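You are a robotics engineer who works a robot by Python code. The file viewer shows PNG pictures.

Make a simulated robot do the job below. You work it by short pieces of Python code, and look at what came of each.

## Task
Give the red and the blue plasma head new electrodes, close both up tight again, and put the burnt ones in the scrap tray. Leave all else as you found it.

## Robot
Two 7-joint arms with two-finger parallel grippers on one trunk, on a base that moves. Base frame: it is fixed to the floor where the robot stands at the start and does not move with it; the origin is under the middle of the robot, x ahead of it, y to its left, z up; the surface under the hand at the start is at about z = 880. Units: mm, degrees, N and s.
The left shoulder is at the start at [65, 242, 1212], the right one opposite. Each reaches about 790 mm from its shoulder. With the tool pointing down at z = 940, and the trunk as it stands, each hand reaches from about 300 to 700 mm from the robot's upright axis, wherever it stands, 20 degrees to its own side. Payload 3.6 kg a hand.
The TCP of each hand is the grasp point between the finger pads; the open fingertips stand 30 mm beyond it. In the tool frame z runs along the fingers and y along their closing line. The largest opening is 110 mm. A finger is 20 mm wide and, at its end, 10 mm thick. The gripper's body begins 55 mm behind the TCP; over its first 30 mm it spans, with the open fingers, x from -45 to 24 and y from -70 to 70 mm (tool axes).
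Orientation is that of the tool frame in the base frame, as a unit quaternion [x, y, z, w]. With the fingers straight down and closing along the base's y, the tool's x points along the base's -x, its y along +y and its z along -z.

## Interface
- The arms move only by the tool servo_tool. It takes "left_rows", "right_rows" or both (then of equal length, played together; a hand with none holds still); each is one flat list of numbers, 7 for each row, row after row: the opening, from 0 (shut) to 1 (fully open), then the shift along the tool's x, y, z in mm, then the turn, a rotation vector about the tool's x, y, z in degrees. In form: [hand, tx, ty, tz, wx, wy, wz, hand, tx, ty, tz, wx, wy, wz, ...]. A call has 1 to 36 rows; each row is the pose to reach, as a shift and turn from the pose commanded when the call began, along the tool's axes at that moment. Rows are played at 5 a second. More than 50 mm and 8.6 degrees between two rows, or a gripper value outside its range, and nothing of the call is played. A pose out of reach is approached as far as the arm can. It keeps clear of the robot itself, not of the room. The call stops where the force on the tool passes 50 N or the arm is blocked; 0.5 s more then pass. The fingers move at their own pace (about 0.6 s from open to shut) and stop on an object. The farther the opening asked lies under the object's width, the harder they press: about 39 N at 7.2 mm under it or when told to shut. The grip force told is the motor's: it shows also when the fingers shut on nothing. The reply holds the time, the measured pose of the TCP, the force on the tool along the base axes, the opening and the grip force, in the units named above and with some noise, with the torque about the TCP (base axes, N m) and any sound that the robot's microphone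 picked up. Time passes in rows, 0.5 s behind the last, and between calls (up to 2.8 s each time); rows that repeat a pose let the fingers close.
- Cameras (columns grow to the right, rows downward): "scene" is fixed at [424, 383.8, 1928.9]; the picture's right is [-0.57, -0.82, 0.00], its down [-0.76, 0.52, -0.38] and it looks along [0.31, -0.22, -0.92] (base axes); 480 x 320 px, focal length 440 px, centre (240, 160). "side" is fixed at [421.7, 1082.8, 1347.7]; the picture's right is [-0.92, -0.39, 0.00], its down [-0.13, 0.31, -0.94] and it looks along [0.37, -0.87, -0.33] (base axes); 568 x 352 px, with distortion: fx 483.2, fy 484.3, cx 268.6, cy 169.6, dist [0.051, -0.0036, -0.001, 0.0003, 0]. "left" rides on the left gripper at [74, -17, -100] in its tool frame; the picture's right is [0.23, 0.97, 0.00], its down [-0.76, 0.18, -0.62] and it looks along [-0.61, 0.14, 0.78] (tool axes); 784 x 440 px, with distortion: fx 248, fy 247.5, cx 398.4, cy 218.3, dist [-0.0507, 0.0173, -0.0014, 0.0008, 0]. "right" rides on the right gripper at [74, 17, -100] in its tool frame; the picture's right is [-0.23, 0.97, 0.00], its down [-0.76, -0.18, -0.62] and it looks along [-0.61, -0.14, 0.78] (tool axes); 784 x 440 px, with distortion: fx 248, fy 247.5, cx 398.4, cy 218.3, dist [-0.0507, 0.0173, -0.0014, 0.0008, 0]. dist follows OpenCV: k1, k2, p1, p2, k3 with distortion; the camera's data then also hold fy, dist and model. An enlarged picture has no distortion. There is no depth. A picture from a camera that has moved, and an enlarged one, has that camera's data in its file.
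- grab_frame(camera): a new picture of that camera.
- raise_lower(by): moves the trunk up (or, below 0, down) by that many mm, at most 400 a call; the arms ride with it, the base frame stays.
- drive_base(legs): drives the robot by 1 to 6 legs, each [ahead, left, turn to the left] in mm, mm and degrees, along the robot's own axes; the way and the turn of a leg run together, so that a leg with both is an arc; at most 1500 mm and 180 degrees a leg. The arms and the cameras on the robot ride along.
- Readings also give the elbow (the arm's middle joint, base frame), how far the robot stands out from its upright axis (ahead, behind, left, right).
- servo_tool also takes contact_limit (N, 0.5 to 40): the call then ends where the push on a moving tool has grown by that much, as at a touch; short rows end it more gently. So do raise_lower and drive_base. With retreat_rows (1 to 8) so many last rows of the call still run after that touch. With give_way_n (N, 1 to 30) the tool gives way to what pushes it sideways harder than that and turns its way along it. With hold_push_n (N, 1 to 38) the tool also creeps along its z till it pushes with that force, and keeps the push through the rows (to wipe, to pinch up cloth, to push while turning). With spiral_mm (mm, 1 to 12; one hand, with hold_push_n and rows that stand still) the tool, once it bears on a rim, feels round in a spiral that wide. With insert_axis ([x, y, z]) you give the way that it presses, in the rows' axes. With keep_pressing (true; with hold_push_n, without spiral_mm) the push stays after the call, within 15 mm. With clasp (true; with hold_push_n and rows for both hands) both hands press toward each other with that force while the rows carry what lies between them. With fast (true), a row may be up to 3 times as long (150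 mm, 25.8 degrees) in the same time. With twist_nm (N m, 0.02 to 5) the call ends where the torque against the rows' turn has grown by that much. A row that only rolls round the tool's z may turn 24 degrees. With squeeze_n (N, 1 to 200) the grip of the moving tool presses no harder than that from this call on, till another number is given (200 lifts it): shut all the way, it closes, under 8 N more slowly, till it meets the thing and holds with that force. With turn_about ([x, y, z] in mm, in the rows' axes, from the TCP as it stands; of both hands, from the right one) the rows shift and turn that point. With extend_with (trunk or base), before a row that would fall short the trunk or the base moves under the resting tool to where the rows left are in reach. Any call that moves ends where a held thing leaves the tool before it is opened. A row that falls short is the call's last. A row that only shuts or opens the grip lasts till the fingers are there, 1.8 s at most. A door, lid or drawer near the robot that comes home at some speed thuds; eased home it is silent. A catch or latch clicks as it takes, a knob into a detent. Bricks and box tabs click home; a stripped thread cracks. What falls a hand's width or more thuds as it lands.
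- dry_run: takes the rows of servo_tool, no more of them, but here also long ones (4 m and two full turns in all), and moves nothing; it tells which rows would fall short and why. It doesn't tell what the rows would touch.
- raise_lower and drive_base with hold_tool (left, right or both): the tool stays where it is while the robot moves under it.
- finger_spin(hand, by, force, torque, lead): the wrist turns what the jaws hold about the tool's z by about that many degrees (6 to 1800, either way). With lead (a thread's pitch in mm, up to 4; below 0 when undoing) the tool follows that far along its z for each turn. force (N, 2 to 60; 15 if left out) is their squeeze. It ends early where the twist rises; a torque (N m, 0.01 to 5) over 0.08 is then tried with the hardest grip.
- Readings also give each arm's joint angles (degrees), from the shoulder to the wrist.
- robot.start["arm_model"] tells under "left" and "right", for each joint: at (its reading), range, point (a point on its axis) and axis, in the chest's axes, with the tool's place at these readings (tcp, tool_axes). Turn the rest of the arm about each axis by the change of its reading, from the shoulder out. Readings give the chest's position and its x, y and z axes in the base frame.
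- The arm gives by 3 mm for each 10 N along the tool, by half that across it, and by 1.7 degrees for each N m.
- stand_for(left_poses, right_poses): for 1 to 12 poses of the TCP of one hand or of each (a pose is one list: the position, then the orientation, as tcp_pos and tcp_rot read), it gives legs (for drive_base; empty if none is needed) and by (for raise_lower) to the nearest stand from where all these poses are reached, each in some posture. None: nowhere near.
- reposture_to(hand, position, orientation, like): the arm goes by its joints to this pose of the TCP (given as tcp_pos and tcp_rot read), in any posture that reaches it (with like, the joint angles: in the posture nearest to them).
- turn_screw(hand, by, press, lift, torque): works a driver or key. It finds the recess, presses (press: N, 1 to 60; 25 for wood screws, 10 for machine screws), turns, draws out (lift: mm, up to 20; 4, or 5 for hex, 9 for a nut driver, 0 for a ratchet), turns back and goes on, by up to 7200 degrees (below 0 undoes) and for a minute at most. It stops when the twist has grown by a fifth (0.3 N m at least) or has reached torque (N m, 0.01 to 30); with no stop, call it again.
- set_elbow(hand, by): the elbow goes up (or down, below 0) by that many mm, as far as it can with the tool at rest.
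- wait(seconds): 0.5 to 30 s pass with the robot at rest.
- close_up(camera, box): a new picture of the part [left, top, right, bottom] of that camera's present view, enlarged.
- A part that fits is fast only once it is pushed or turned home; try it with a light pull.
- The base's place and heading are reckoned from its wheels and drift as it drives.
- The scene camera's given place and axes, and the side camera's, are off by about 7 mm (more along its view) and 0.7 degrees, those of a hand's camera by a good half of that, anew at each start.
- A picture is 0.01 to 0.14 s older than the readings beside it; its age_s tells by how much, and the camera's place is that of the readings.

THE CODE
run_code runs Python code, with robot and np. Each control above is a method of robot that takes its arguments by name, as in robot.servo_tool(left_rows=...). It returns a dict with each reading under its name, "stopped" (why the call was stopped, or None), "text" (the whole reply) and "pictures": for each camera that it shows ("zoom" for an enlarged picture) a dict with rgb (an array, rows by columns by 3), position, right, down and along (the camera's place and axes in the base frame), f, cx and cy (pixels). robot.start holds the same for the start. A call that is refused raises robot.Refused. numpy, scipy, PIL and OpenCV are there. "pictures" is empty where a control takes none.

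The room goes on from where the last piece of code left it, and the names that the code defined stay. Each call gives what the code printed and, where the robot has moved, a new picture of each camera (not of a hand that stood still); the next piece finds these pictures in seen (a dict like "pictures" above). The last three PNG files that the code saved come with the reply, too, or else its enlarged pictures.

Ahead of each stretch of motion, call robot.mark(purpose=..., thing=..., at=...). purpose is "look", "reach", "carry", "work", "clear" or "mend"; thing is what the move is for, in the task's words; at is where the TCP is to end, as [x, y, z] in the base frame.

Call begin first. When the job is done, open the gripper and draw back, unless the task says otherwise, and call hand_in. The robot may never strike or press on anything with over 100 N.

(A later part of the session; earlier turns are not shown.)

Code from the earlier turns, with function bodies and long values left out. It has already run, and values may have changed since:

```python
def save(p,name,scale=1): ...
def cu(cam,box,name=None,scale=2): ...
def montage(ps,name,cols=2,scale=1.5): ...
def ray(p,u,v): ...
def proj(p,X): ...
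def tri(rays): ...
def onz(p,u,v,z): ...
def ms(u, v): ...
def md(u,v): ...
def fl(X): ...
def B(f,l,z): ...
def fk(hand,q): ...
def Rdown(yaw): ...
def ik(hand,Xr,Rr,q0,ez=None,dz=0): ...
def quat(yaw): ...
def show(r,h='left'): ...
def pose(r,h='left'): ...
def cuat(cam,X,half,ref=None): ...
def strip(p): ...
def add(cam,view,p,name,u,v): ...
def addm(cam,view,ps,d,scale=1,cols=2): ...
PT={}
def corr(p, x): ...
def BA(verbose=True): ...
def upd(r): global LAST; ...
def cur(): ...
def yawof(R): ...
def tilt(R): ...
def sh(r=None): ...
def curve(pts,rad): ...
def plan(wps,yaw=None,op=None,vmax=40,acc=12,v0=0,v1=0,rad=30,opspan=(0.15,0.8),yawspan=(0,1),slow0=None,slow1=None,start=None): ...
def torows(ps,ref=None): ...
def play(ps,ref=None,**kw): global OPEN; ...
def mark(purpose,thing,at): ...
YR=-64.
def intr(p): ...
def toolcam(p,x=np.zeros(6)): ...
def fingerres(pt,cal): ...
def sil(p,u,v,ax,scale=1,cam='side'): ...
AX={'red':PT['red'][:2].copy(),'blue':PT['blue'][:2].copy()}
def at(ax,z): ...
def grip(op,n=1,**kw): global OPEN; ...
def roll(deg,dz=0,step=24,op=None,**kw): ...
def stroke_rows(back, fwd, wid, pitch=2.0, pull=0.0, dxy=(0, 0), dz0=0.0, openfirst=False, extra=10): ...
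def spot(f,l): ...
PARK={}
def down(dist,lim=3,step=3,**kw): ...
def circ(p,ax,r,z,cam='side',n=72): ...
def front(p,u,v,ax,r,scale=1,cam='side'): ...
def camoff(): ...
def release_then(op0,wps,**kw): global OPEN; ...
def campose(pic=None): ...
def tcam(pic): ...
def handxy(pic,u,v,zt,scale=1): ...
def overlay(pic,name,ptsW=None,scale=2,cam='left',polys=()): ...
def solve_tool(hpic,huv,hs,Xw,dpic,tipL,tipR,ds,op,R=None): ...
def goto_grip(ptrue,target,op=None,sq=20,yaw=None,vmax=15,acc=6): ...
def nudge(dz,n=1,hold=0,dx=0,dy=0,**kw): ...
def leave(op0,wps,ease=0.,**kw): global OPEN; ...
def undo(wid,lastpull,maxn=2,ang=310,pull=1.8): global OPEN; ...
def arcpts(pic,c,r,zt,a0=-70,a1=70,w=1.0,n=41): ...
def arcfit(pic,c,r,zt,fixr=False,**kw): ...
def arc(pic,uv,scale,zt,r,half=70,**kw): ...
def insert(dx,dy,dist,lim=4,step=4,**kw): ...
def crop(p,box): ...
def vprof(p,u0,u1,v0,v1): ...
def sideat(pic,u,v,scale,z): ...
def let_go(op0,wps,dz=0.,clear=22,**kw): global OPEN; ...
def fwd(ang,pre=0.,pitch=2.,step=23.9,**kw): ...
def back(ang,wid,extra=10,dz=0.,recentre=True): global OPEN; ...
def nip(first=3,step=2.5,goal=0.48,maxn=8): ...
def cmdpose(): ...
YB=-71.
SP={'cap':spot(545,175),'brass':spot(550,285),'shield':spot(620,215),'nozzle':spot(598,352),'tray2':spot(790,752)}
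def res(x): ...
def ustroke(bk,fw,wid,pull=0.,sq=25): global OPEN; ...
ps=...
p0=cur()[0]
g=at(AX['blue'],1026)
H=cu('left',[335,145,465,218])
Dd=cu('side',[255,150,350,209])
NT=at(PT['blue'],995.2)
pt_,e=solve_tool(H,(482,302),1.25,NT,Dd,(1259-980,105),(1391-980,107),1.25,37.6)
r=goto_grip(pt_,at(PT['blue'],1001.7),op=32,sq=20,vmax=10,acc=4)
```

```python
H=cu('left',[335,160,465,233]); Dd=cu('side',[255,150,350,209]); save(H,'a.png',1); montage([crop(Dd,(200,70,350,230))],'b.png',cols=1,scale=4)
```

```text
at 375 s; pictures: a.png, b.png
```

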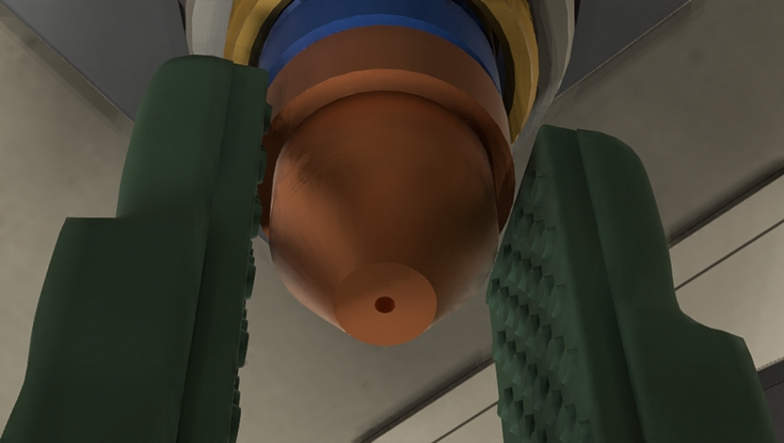

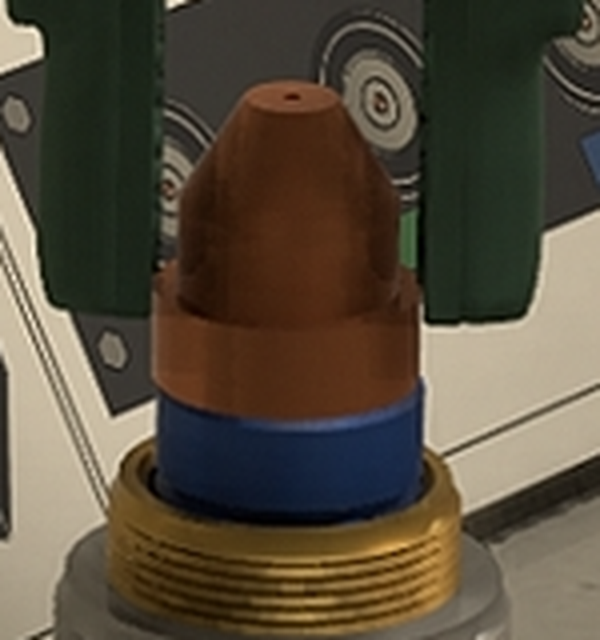

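```python
mark('mend','nozzle of the blue plasma head',cur()[0]+[0,0,1.4])
r=upd(robot.servo_tool(left_rows=[29/110,0,0,0,0,0,0, 29/110,0,-0.3,-1.4,0,0,0, 29/110,0,-0.3,-1.4,0,0,0, 0,0,-0.3,-1.4,0,0,0],squeeze_n=20)); OPEN=0; sh()
assert 19<r['left_opening']<22 and r['stopped'] is None
H=cu('left',[335,160,465,233]); save(H,'b.png',0.8)
SP['nozzle']=spot(602,352); p0=cur()[0]
mark('carry','nozzle of the blue plasma head',at(SP['nozzle'],921))
ps=plan([at(p0,1047),at(SP['nozzle'],1025),at(SP['nozzle'],927)],yaw=YB,vmax=28,acc=7,rad=20,slow0=(14,8))
r=play(ps)
if r['stopped'] is None: r=down(12,lim=2.5)
PARK['nozzle']=cur(); print(r['left_elbow'])
Dd=cu('side',[255,150,350,209]); save(Dd,'a.png',1.5); REF_blue_el=Dd
```

```text
t 376.5 | stop: None | pos [ 761.9  105.3 1003.1] yaw -70.9 tilt [-0.09, 0.07] F [-0.1, -0.2, 1.4] T [0.01, -0.02, -0.01] open 20.3 grip 19.1 q [98.7, 67.2, -94.6, 106.5, 122.7, -105.0, 51.1]
    ["left joints allow a turn about the tool's z of: [230.0, -130.0]"]
t 379.5 | stop: None | pos [678.9 159.5 926.7] yaw -71.3 tilt [-0.29, -0.21] F [0.3, -0.8, -0.3] T [-0.01, 0.01, -0.02] open 20.3 grip 18.7 q [93.0, 75.5, -104.1, 127.0, 104.9, -90.5, 58.1]
    ["left joints allow a turn about the tool's z of: [230.0, -110.0]"]
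    rows 13 err [-0.54, 2.44, -0.3]
t 380.7 | stop: stopped in row 4 (left hand): the force on the tool changed by as much as was asked; the commanded pose now lies on the row's line, as far along as the tool got | pos [678.7 158.8 921.1] yaw -71.3 tilt [-0.29, -0.21] F [0.1, 0.2, -0.9] T [0.03, -0.01, -0.01] open 20.3 grip 19.3 q [92.1, 75.2, -104.1, 126.7, 103.9, -89.6, 57.9]
    ["left joints allow a turn about the tool's z of: [230.0, -110.0]", "stopped in row 4 (left hand): the force on the tool changed by as much as was asked; the commanded pose now lies on the row's line, as far along as the tool got"]
[714.0, 438.0, 1188.7]
at 381 s; pictures: scene, left, side, b.png, a.png
```

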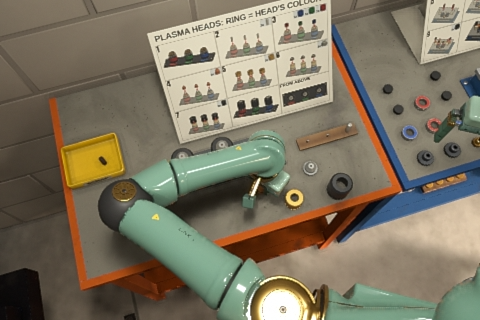

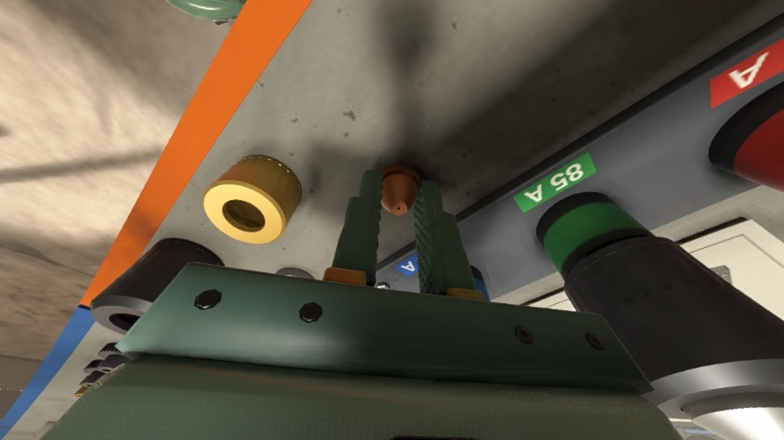

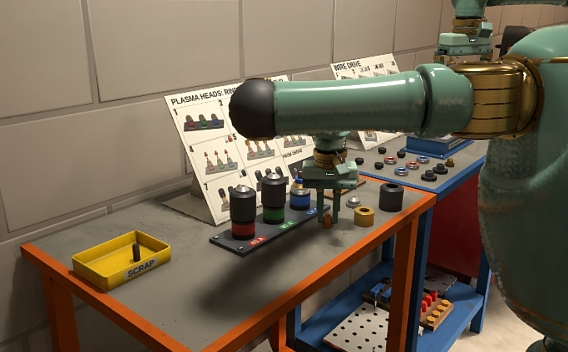

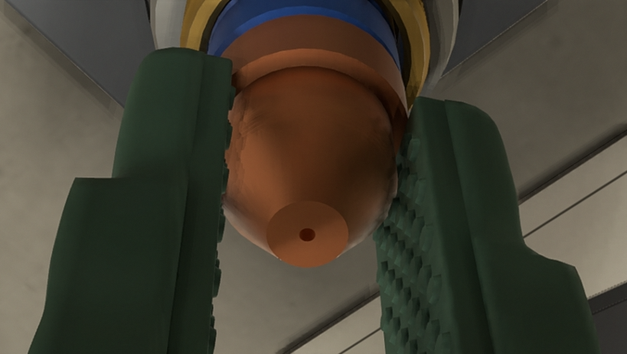

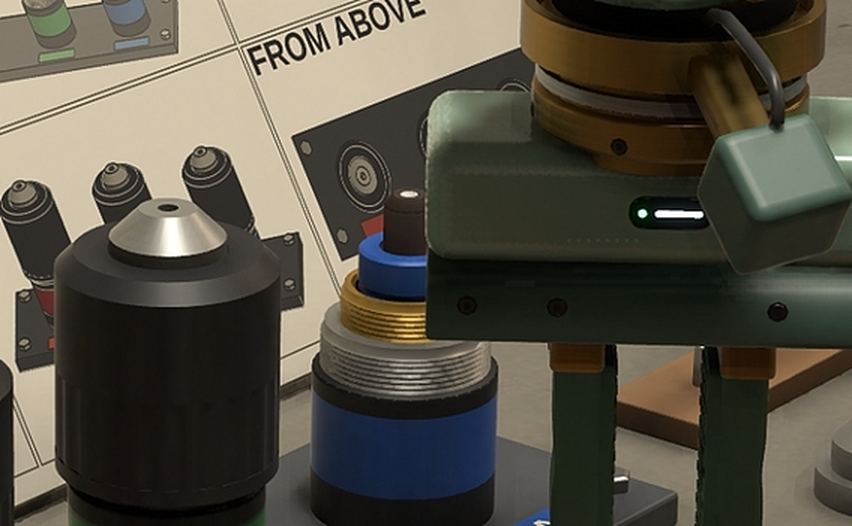

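```python
p0=cur()[0]; g=at(AX['blue'],1012)
mark('reach','burnt electrode of the blue plasma head',at(AX['blue'],993))
r=let_go(34,[at(p0,1022),at(AX['blue'],1038),g],dz=0.4,clear=24,yaw=YB,op=26,vmax=28,acc=7,rad=28,opspan=(0.35,0.8))
H=cu('left',[335,145,465,218]); Dd=cu('side',[255,150,350,209]); montage([H,Dd],'a.png',scale=1.25); REF_blue_el=Dd
```

```text
t 384.2 | stop: None | pos [ 762.3  105.4 1011.4] yaw -70.8 tilt [0.2, 0.28] F [0.4, 0.1, 0.1] T [-0.02, -0.02, 0.0] open 27.0 grip 0.0 q [100.9, 67.2, -95.2, 106.8, 124.4, -106.7, 52.2]
    ["left joints allow a turn about the tool's z of: [230.0, -130.0]"]
    rows 15 err [0.8, -1.0, -0.6]
at 384 s; pictures: scene, left, side, a.png
```

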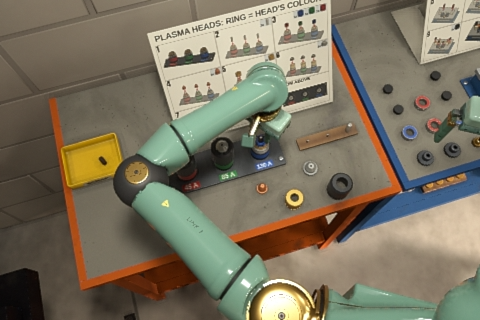

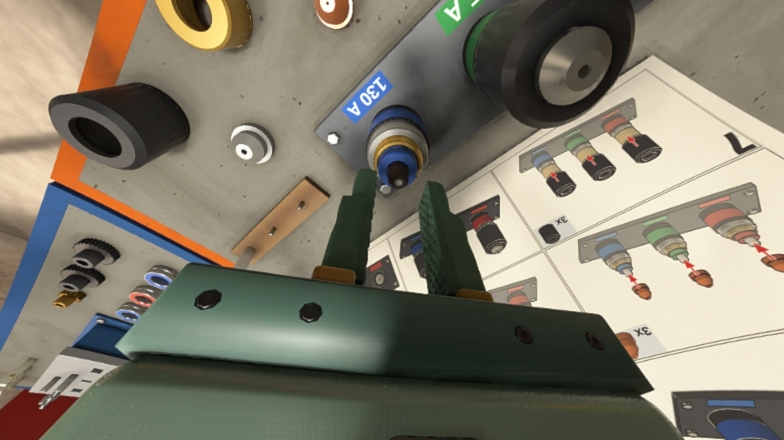

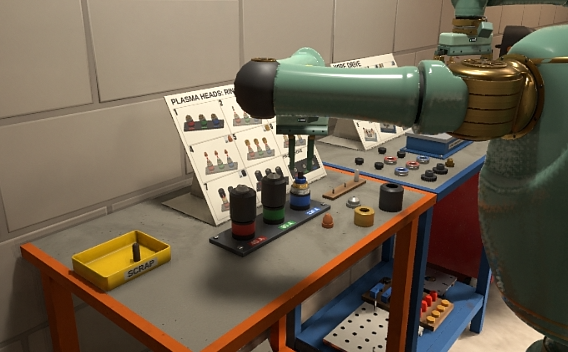

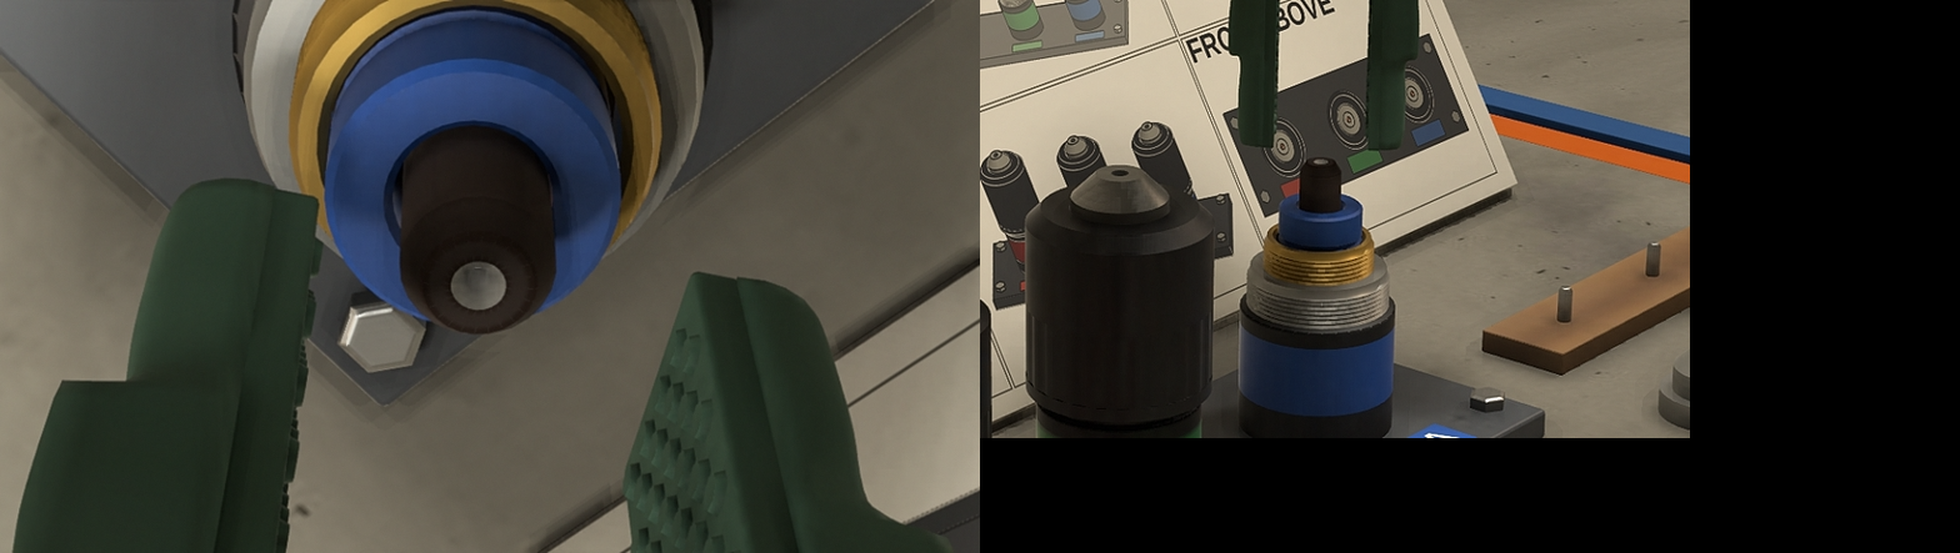

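```python
ET=at(PT['blue'],981)
pt_,e=solve_tool(H,(478,286),1.25,ET,Dd,(1271-980,148),(1371-980,150),1.25,27); print(pt_,e,cur()[1].T@(ET-pt_))
assert np.linalg.norm(pt_-cur()[0])<4
r=goto_grip(pt_,at(PT['blue'],993.8),op=22,sq=25,vmax=10,acc=4)
assert 10.5<r['left_opening']<13 and r['stopped'] is None
SP['tray2']=spot(779,752); p0=cur()[0]
mark('carry','burnt electrode of the blue plasma head',at(SP['tray2'],937))
ps=plan([at(p0,1074),at(SP['tray2'],1066),at(SP['tray2'],943)],yaw=YR,vmax=42,acc=8,rad=40,slow0=(22,8),yawspan=(0.2,0.8))
t_=robot.dry_run(left_rows=torows(ps))['text']; print(t_); assert 'every row' in t_
r=play(ps)
if r['stopped'] is None: r=down(11,lim=2)
print(r['left_elbow'])
save(cu('side',[255,150,350,209]),'a.png',1.5)
```

```text
[ 761.4  105.  1012.2] [ 0.7  0.3  1.7 -0.4 -2.9  0.1] [ 0.9 -0.2 31.2]
t 386.4 | stop: None | pos [762.4 107.  993.5] yaw -70.6 tilt [0.09, -0.07] F [0.2, 0.2, 2.2] T [0.03, 0.0, -0.02] open 11.7 grip 23.1 q [100.6, 67.5, -98.0, 106.9, 121.3, -102.0, 49.9]
    ["left joints allow a turn about the tool's z of: [230.0, -130.0]"]
    rows 6 err [1.43, 1.11, -0.3]
every row is in reach
t 391.3 | stop: None | pos [968.3 484.7 940.8] yaw -64.5 tilt [-0.32, -0.07] F [0.0, 0.2, -0.3] T [-0.03, -0.02, -0.01] open 11.7 grip 22.7 q [87.6, 86.9, -98.8, 46.2, 129.9, -91.4, -30.0]
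    ["left joints allow a turn about the tool's z of: [140.0, -200.0]"]
    rows 22 err [0.92, -1.63, -2.2]
t 392.6 | stop: stopped in row 4 (left hand): the force on the tool changed by as much as was asked; the commanded pose now lies on the row's line, as far along as the tool got | pos [967.6 483.5 936.6] yaw -64.5 tilt [-0.35, 0.09] F [0.1, 0.4, -0.3] T [0.0, 0.0, -0.01] open 11.7 grip 23.4 q [86.5, 86.1, -99.1, 45.2, 130.6, -90.3, -31.0]
    ["left joints allow a turn about the tool's z of: [140.0, -200.0]", "stopped in row 4 (left hand): the force on the tool changed by as much as was asked; the commanded pose now lies on the row's line, as far along as the tool got"]
[687.7, 489.6, 1192.9]
at 393 s; pictures: scene, left, side, a.png
```

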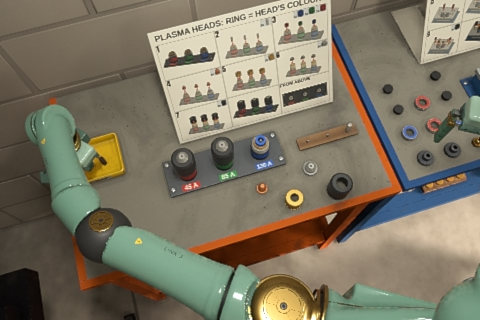

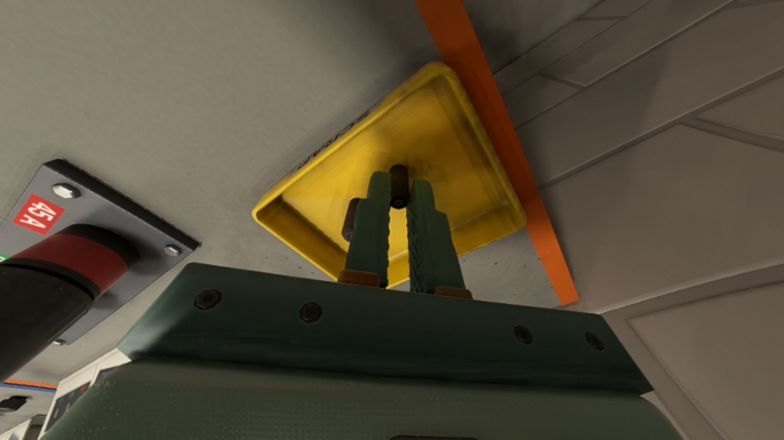

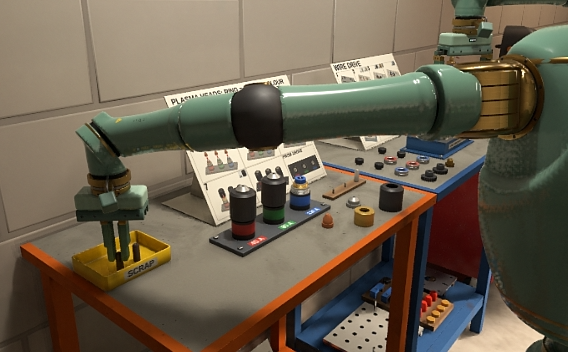

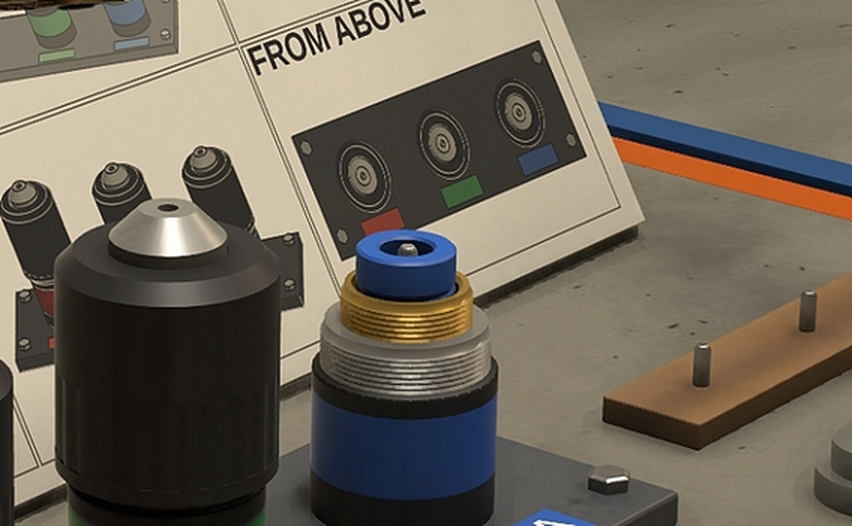

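```python
p0=cur()[0]; g=at(PT['e2'],960)
mark('reach','new electrode',at(PT['e2'],939))
pz=cur(); ps=[(24,pz[0],pz[1])]; OPEN=24
ps+=plan([at(p0,1058),at(PT['e2'],1058),g],yaw=-75,op=28,vmax=46,acc=9,rad=55,slow0=(12,9))
t_=robot.dry_run(left_rows=torows(ps))['text']; print(len(ps),t_); assert 'every row' in t_
r=play(ps); print(r['left_elbow'],r['right_tcp_pos'])
H=cu('left',[335,145,465,218]); Dd=cu('side',[310,145,405,204]); montage([H,Dd],'a.png',scale=1.25)
```

```text
25 every row is in reach
t 398.5 | stop: None | pos [ 684.8 -116.8  959.1] yaw -74.7 tilt [0.25, -0.05] F [0.6, -0.2, 0.2] T [-0.04, -0.02, 0.01] open 27.4 grip 0.0 q [90.8, 25.4, -89.4, 73.4, 117.2, -103.9, 55.6]
    ["left joints allow a turn about the tool's z of: [240.0, -140.0]"]
    rows 25 err [3.79, -0.2, -0.9]
[693.9, 172.7, 1174.1] [463.0, -166.8, 1163.2]
at 398 s; pictures: scene, left, side, a.png
```

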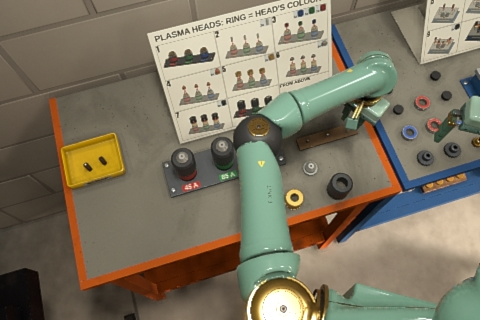

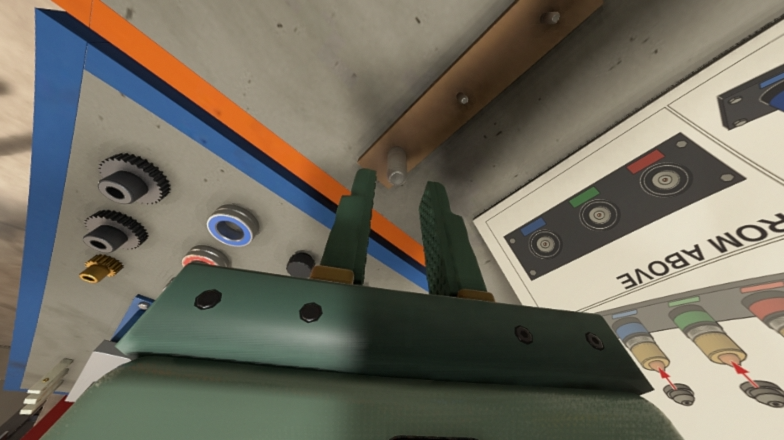

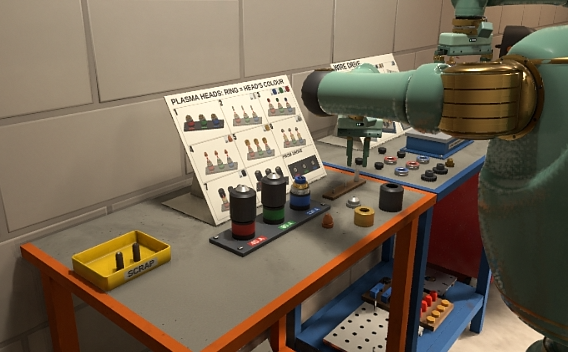

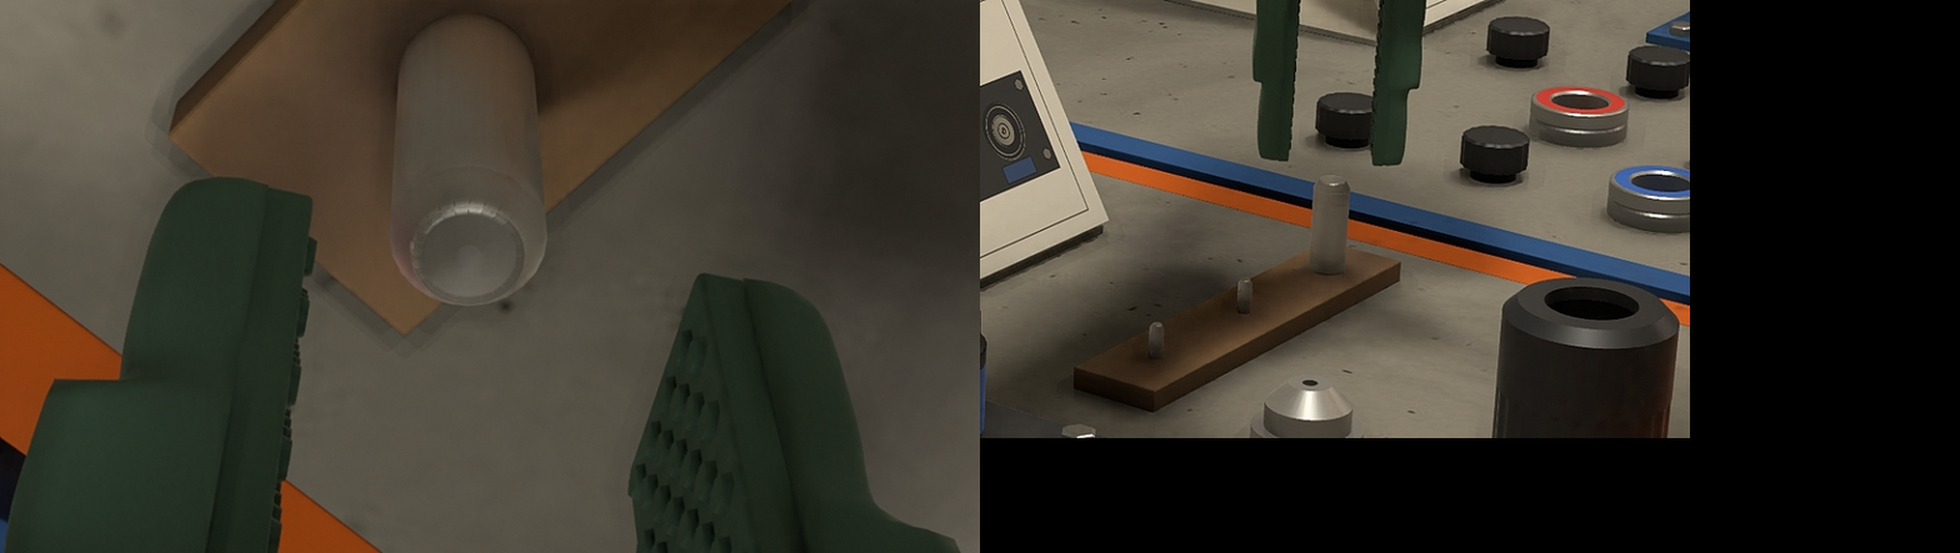

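```python
pt_,e=solve_tool(H,(469,255),1.25,PT['e2'],Dd,(1289-980,161),(1373-980,166),1.25,27.4); print(pt_,e,cur()[1].T@(PT['e2']-pt_))
assert np.linalg.norm(pt_-cur()[0])<5
r=goto_grip(pt_,at(PT['e2'],939.8),op=22,sq=25,vmax=9,acc=4)
assert 10.5<r['left_opening']<13 and r['stopped'] is None
H=cu('left',[335,160,465,233]); save(H,'c.png',0.8)
p0=cur()[0]; g=at(AX['blue'],1021)
mark('carry','new electrode',at(AX['blue'],994))
r=play(plan([at(p0,1020),at(AX['blue'],1052),g],yaw=YB,vmax=34,acc=7,rad=35,slow0=(12,6),yawspan=(0.2,0.9)))
H=cu('left',[335,125,465,215]); Dd=cu('side',[255,150,350,209]); save(H,'a.png',1.5); save(Dd,'b.png',2)
```

```text
[ 682.9 -118.8  958.9] [ 1.   0.4 -1.2  0.3 -0.8 -0.9] [ 2.7 -1.3 32.6]
t 400.6 | stop: None | pos [ 681.1 -114.1  941.3] yaw -74.7 tilt [0.16, 0.02] F [0.1, 0.0, -0.6] T [0.01, 0.0, -0.01] open 11.6 grip 23.3 q [88.8, 25.5, -89.6, 73.6, 115.1, -102.1, 55.0]
    ["left joints allow a turn about the tool's z of: [230.0, -140.0]"]
    rows 6 err [0.09, 2.5, 1.5]
t 404.1 | stop: None | pos [ 762.9  105.5 1019.2] yaw -71.0 tilt [-0.55, -0.17] F [-0.3, 1.0, -1.2] T [-0.01, 0.02, -0.01] open 11.6 grip 22.9 q [96.9, 67.6, -88.4, 106.4, 126.5, -110.8, 53.2]
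    ["left joints allow a turn about the tool's z of: [250.0, -120.0]"]
    rows 16 err [1.4, -0.9, -1.8]
at 404 s; pictures: scene, left, side, c.png, a.png, b.png
```

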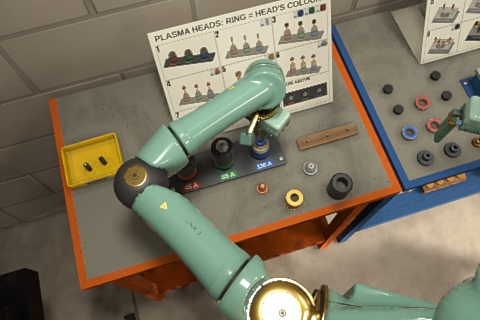

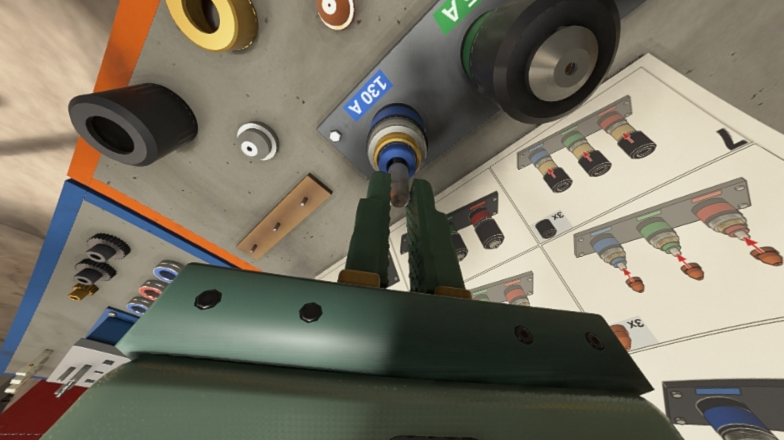

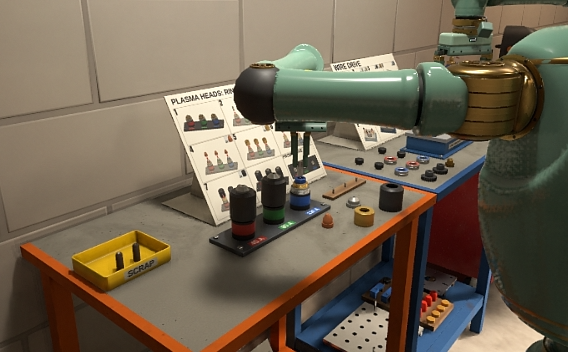

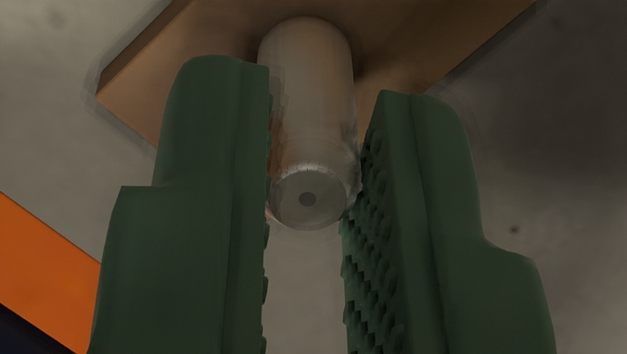

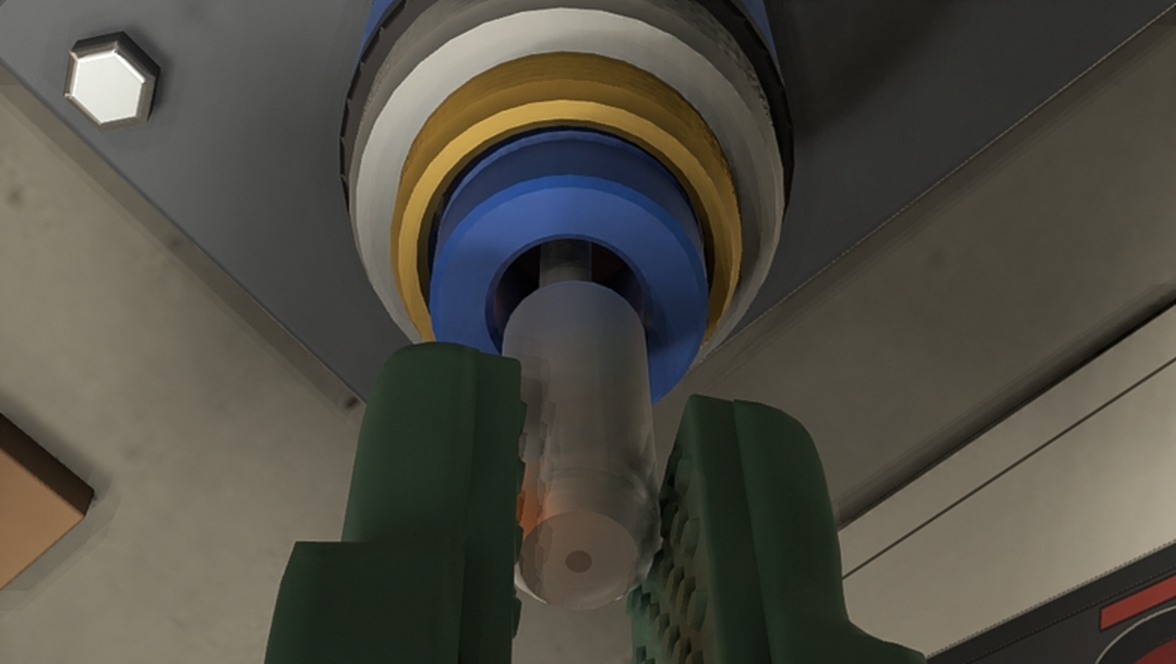

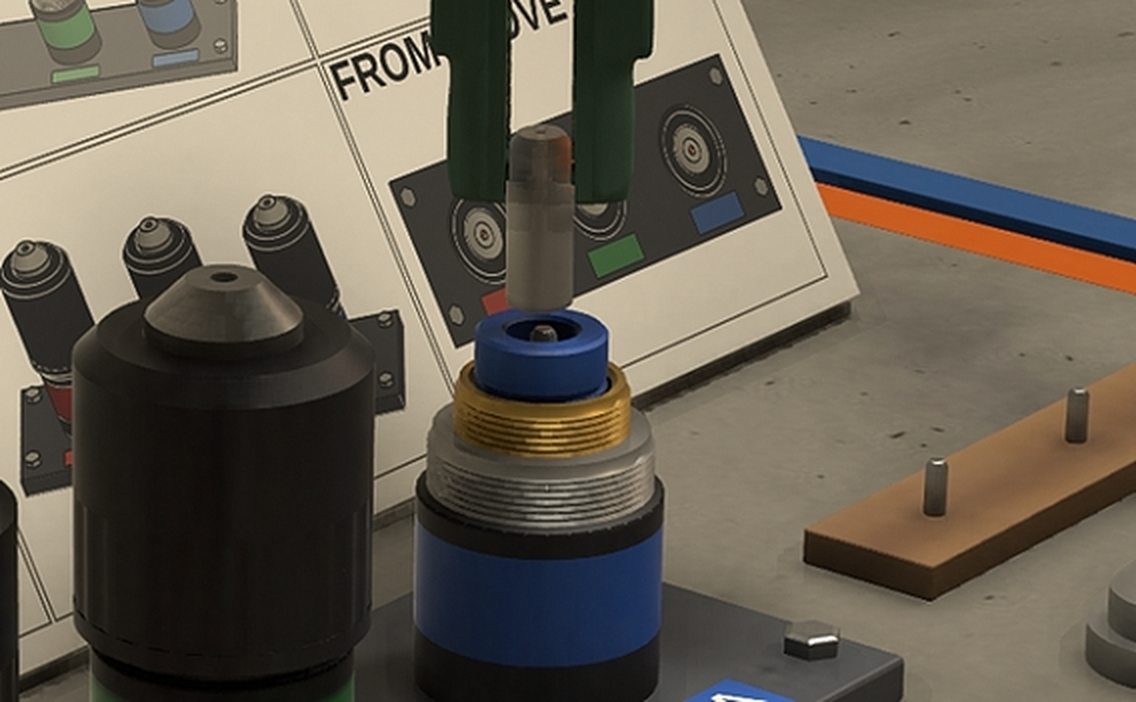

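```python
a=PT['blue'][:2]; zt=front(Dd,540,201,a,9.6,2)+24; top=sil(Dd,541,132,a,2); zb=front(Dd,540,311,a,6.3,2); print(zt,top,zb,'bottom c',sil(Dd,539.5,300,a,2),'pin',sil(Dd,543,329,a,2))
print('el top',handxy(H,578,561,zt-top[1],1.5))
cb=arc(H,(575,281),1.5,zt-zb,6.3,half=60)[1]; print('el bottom',cb)
for nm,uv,z,rr in [('bore',(567,238),967,6.8),('sock in',(567,119),957,14.2),('sock out',(566,100),957,16),('sock base',(566,52),946.2,17),('thr top',(564,8),946.2,21)]:
    print(nm,arc(H,uv,1.5,zt-z,rr)[1])
```

```text
1020.0 [  -1.4 1006.6] 972.8 bottom c [ -1.  972.7] pin [ -0.2 966.8]
el top [-0.2 -0.1 13.4]
el bottom [-0.15, -0.23, 6.37, 0.02]
bore [0.56, -0.86, 6.81, 0.02]
sock in [0.11, -1.05, 14.26, 0.02]
sock out [0.11, -1.07, 15.99, 0.02]
sock base [-0.29, -0.87, 17.09, 0.02]
thr top [-0.19, -0.91, 21.06, 0.03]
at 404 s; pictures: none, as the robot has not moved
```

```python
mark('work','new electrode into the blue plasma head',at(AX['blue'],994))
r=insert(0.4,-0.8,31,lim=7)
Dd=cu('side',[255,150,350,209]); bx=(225,105,325,225); montage([crop(x,bx) for x in (REF_blue_el,Dd)],'a.png',cols=2,scale=4.5)
```

```text
t 406.4 | stop: stopped in row 8 (left hand): the force on the tool changed by as much as was asked; the commanded pose now lies on the row's line, as far along as the tool got | pos [761.6 106.4 995.3] yaw -71.4 tilt [-0.55, -0.17] F [0.2, -0.1, 1.5] T [0.01, 0.0, -0.02] open 11.6 grip 23.4 q [93.2, 67.5, -88.5, 106.4, 122.2, -106.7, 51.1]
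    ["left joints allow a turn about the tool's z of: [230.0, -120.0]", "stopped in row 8 (left hand): the force on the tool changed by as much as was asked; the commanded pose now lies on the row's line, as far along as the tool got"]
    went 23.9
at 406 s; pictures: scene, left, side, a.png
```

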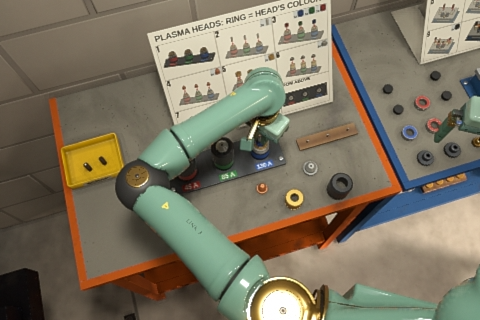

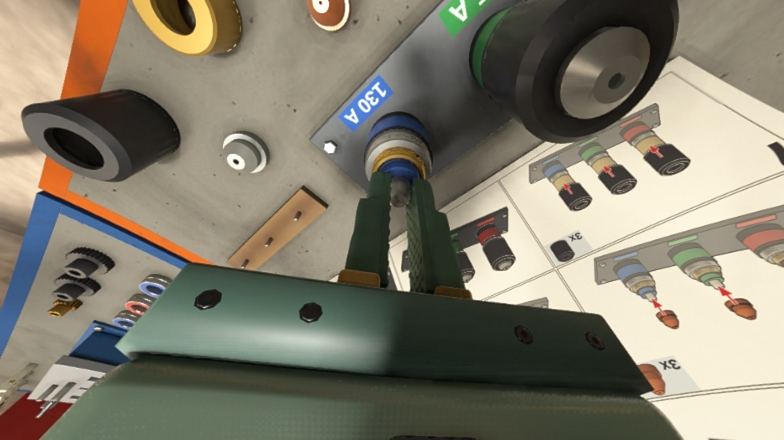

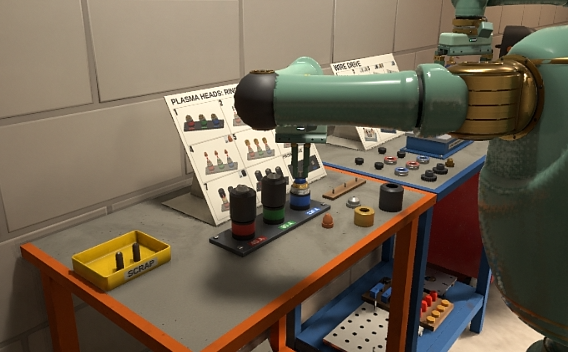

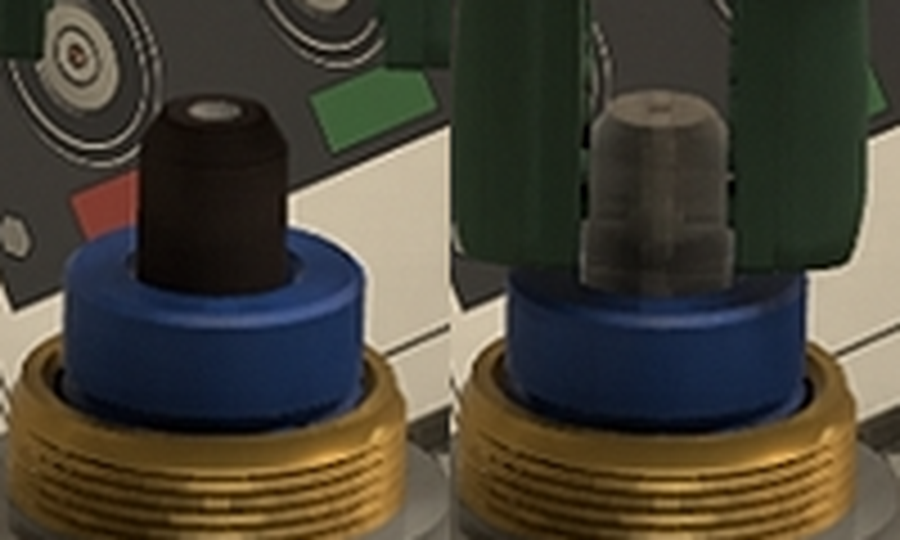

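```python
r=upd(robot.servo_tool(left_rows=[0,0,0,2,0,0,0, 0,0,0,4,0,0,0, 0,0,0,4,0,0,0, 0,0,0,0,0,0,0, 0,0,0,0,0,0,0, 24/110,0,0,0,0,0,0])); OPEN=24; sh()
Dc=cu('side',[255,150,350,209]); montage([crop(x,bx) for x in (REF_blue_el,Dc)],'a.png',cols=2,scale=4.5)
```

```text
t 407.9 | stop: None | pos [761.1 106.8 995.1] yaw -71.4 tilt [-0.39, -0.15] F [-0.2, 0.1, -0.6] T [-0.04, 0.01, 0.01] open 23.5 grip 0.1 q [93.2, 67.6, -88.4, 106.8, 121.9, -106.6, 51.4]
    ["left joints allow a turn about the tool's z of: [230.0, -120.0]"]
at 408 s; pictures: scene, left, side, a.png
```

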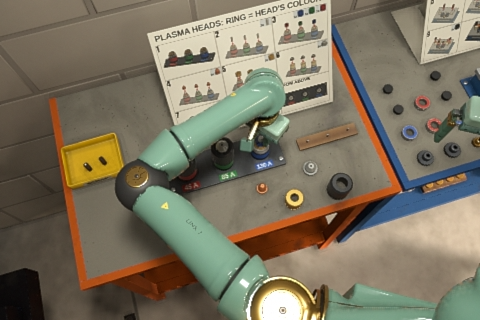

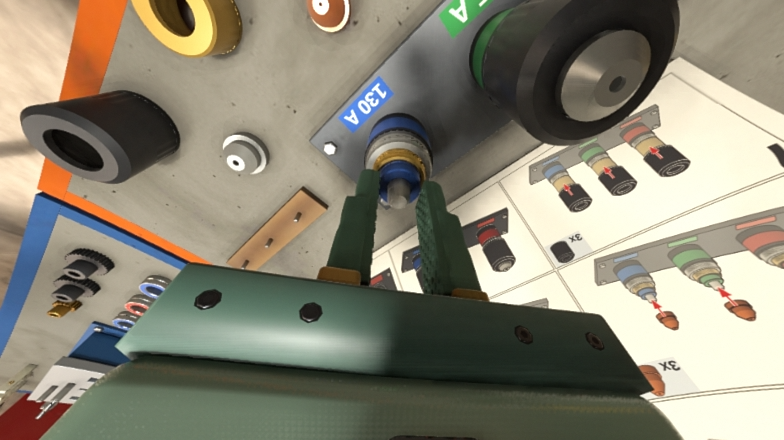

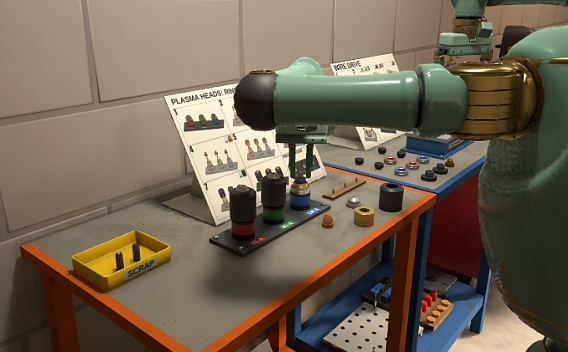

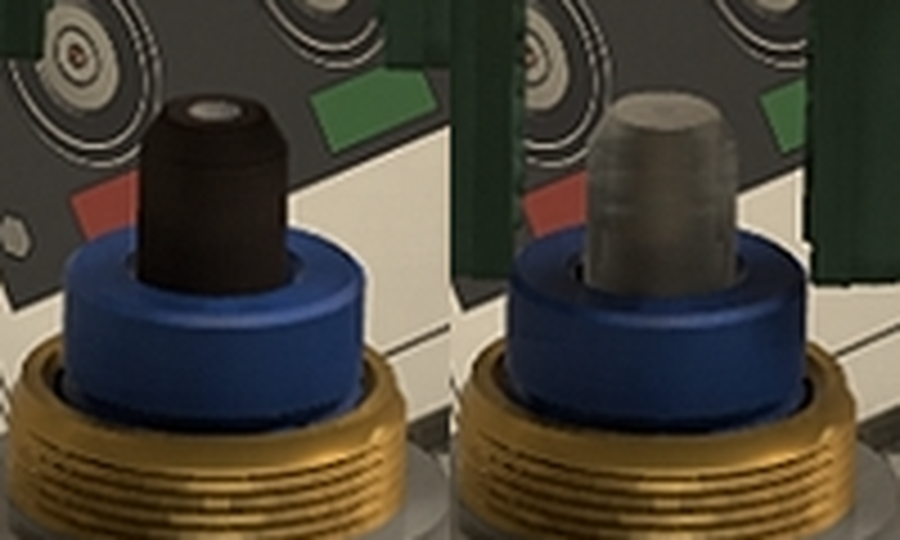

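```python
p0=cur()[0]; pk=PARK['nozzle'][0]; g=at(pk,950)
mark('reach','nozzle of the blue plasma head',pk)
r=play(plan([at(p0,1036),at(pk,1022),g],yaw=YB,op=36,vmax=26,acc=6,rad=22,slow0=(14,9),opspan=(0.2,0.6)))
H=cu('left',[335,140,465,213]); Dd=cu('side',[280,185,375,244]); montage([H,Dd],'a.png',scale=1.25)
```

```text
t 411.3 | stop: None | pos [679.  158.5 948.6] yaw -70.6 tilt [0.07, 0.09] F [-0.2, 0.9, -0.5] T [0.01, 0.03, -0.01] open 35.6 grip 0.0 q [86.5, 76.5, -91.9, 128.7, 110.1, -98.4, 61.9]
    ["left joints allow a turn about the tool's z of: [230.0, -110.0]"]
    rows 13 err [0.3, -0.3, -1.4]
at 411 s; pictures: scene, left, side, a.png
```

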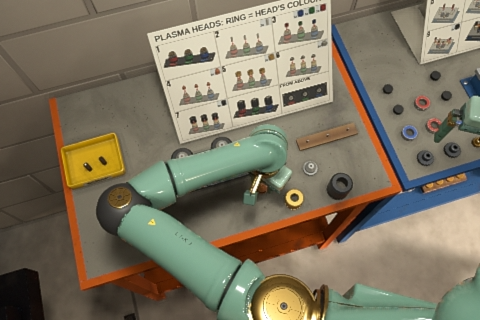

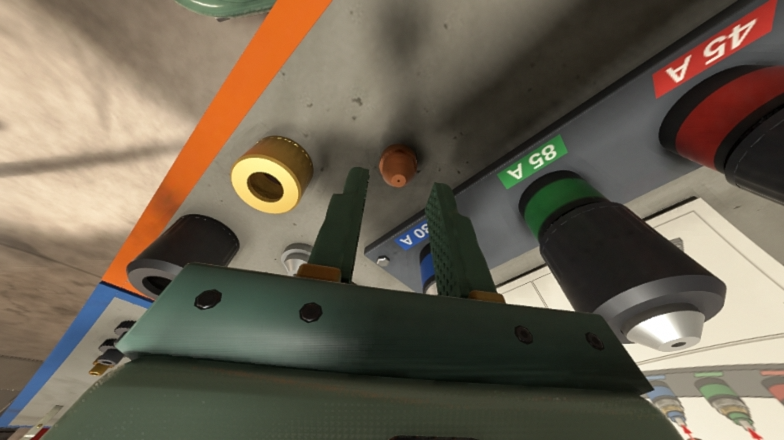

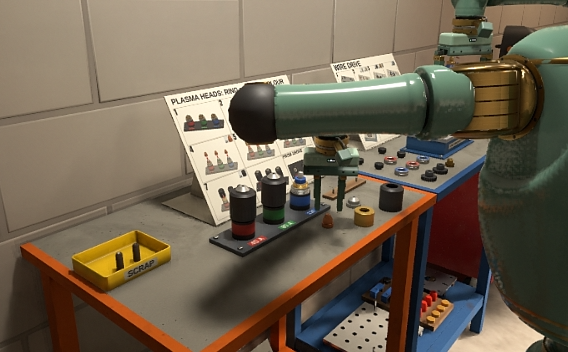

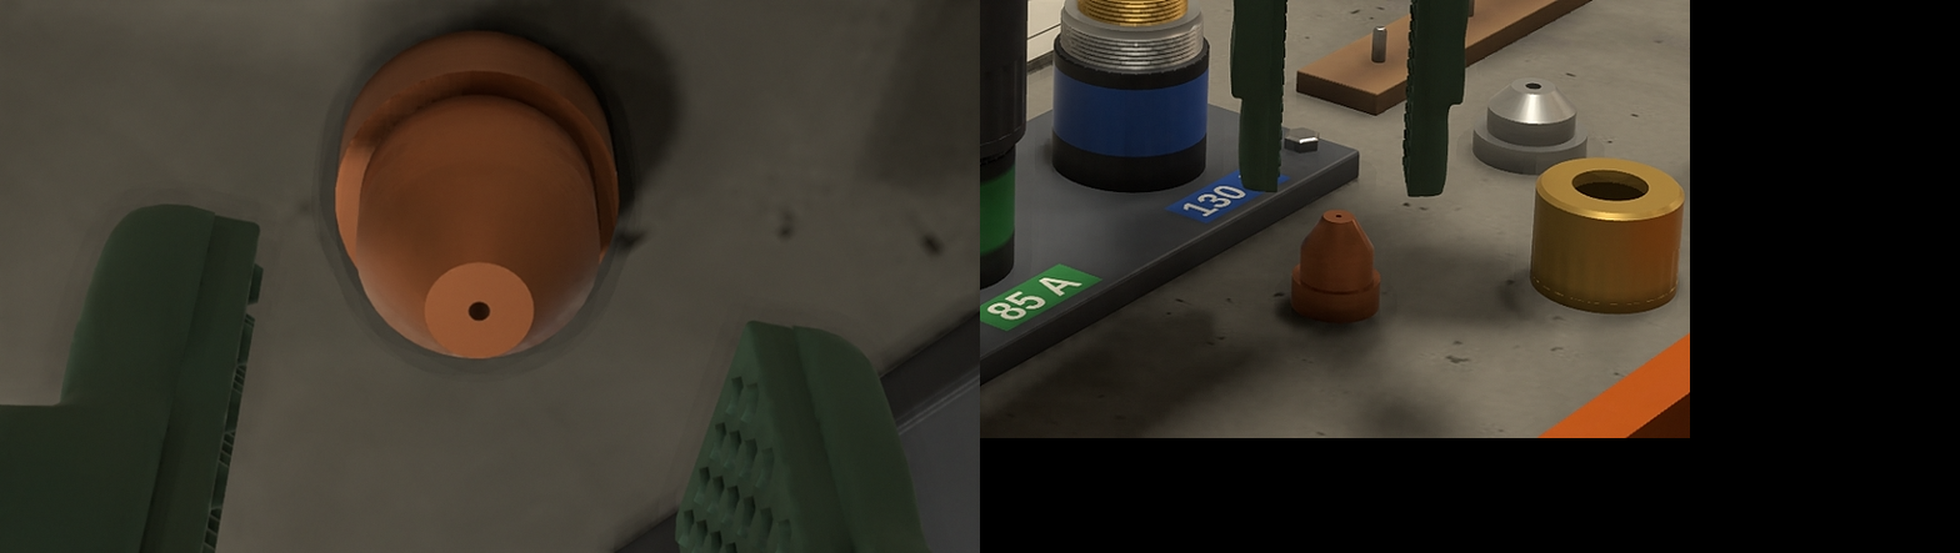

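```python
Nw=sideat(Dd,1338.5-980,216,1.25,913.2)
pt_,e=solve_tool(H,(479,311),1.25,Nw,Dd,(1276-980,192),(1410-980,196),1.25,35.6); print(Nw,pt_,e,cur()[1].T@(Nw-pt_))
assert np.linalg.norm(pt_-cur()[0])<6
r=goto_grip(pt_,at(Nw,913.2+7.8),op=31,sq=20,vmax=9,acc=4)
assert 19<r['left_opening']<22 and r['stopped'] is None
p0=cur()[0]; g=at(AX['blue'],1026)
mark('carry','nozzle of the blue plasma head',at(AX['blue'],1003))
r=play(plan([at(p0,1042),at(AX['blue'],1048),g],yaw=YB,vmax=28,acc=7,rad=32))
H=cu('left',[335,125,465,215]); Dd=cu('side',[255,140,350,199]); save(H,'a.png',1.5); save(Dd,'b.png',2)
```

```text
[677.9 159.2 913.2] [677.7 159.4 948.6] [ 0.7  0.4  0.5  0.  -1.7 -0.4] [-0.3  0.1 35.4]
t 413.7 | stop: None | pos [678.9 157.4 921.3] yaw -70.6 tilt [0.23, 0.12] F [-1.3, 0.6, 1.8] T [0.04, 0.0, 0.01] open 20.0 grip 19.7 q [82.5, 75.4, -93.0, 126.9, 104.3, -93.9, 60.1]
    ["left joints allow a turn about the tool's z of: [230.0, -110.0]"]
    rows 7 err [0.96, -1.82, 0.3]
t 416.6 | stop: None | pos [ 762.   107.3 1027.7] yaw -71.0 tilt [-0.11, -0.35] F [0.4, 0.5, -0.5] T [-0.01, -0.02, 0.02] open 20.0 grip 19.2 q [95.6, 67.7, -85.9, 106.9, 127.1, -112.6, 54.4]
    ["left joints allow a turn about the tool's z of: [260.0, -120.0]"]
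    rows 12 err [0.5, 0.9, 1.7]
at 417 s; pictures: scene, left, side, a.png, b.png
```

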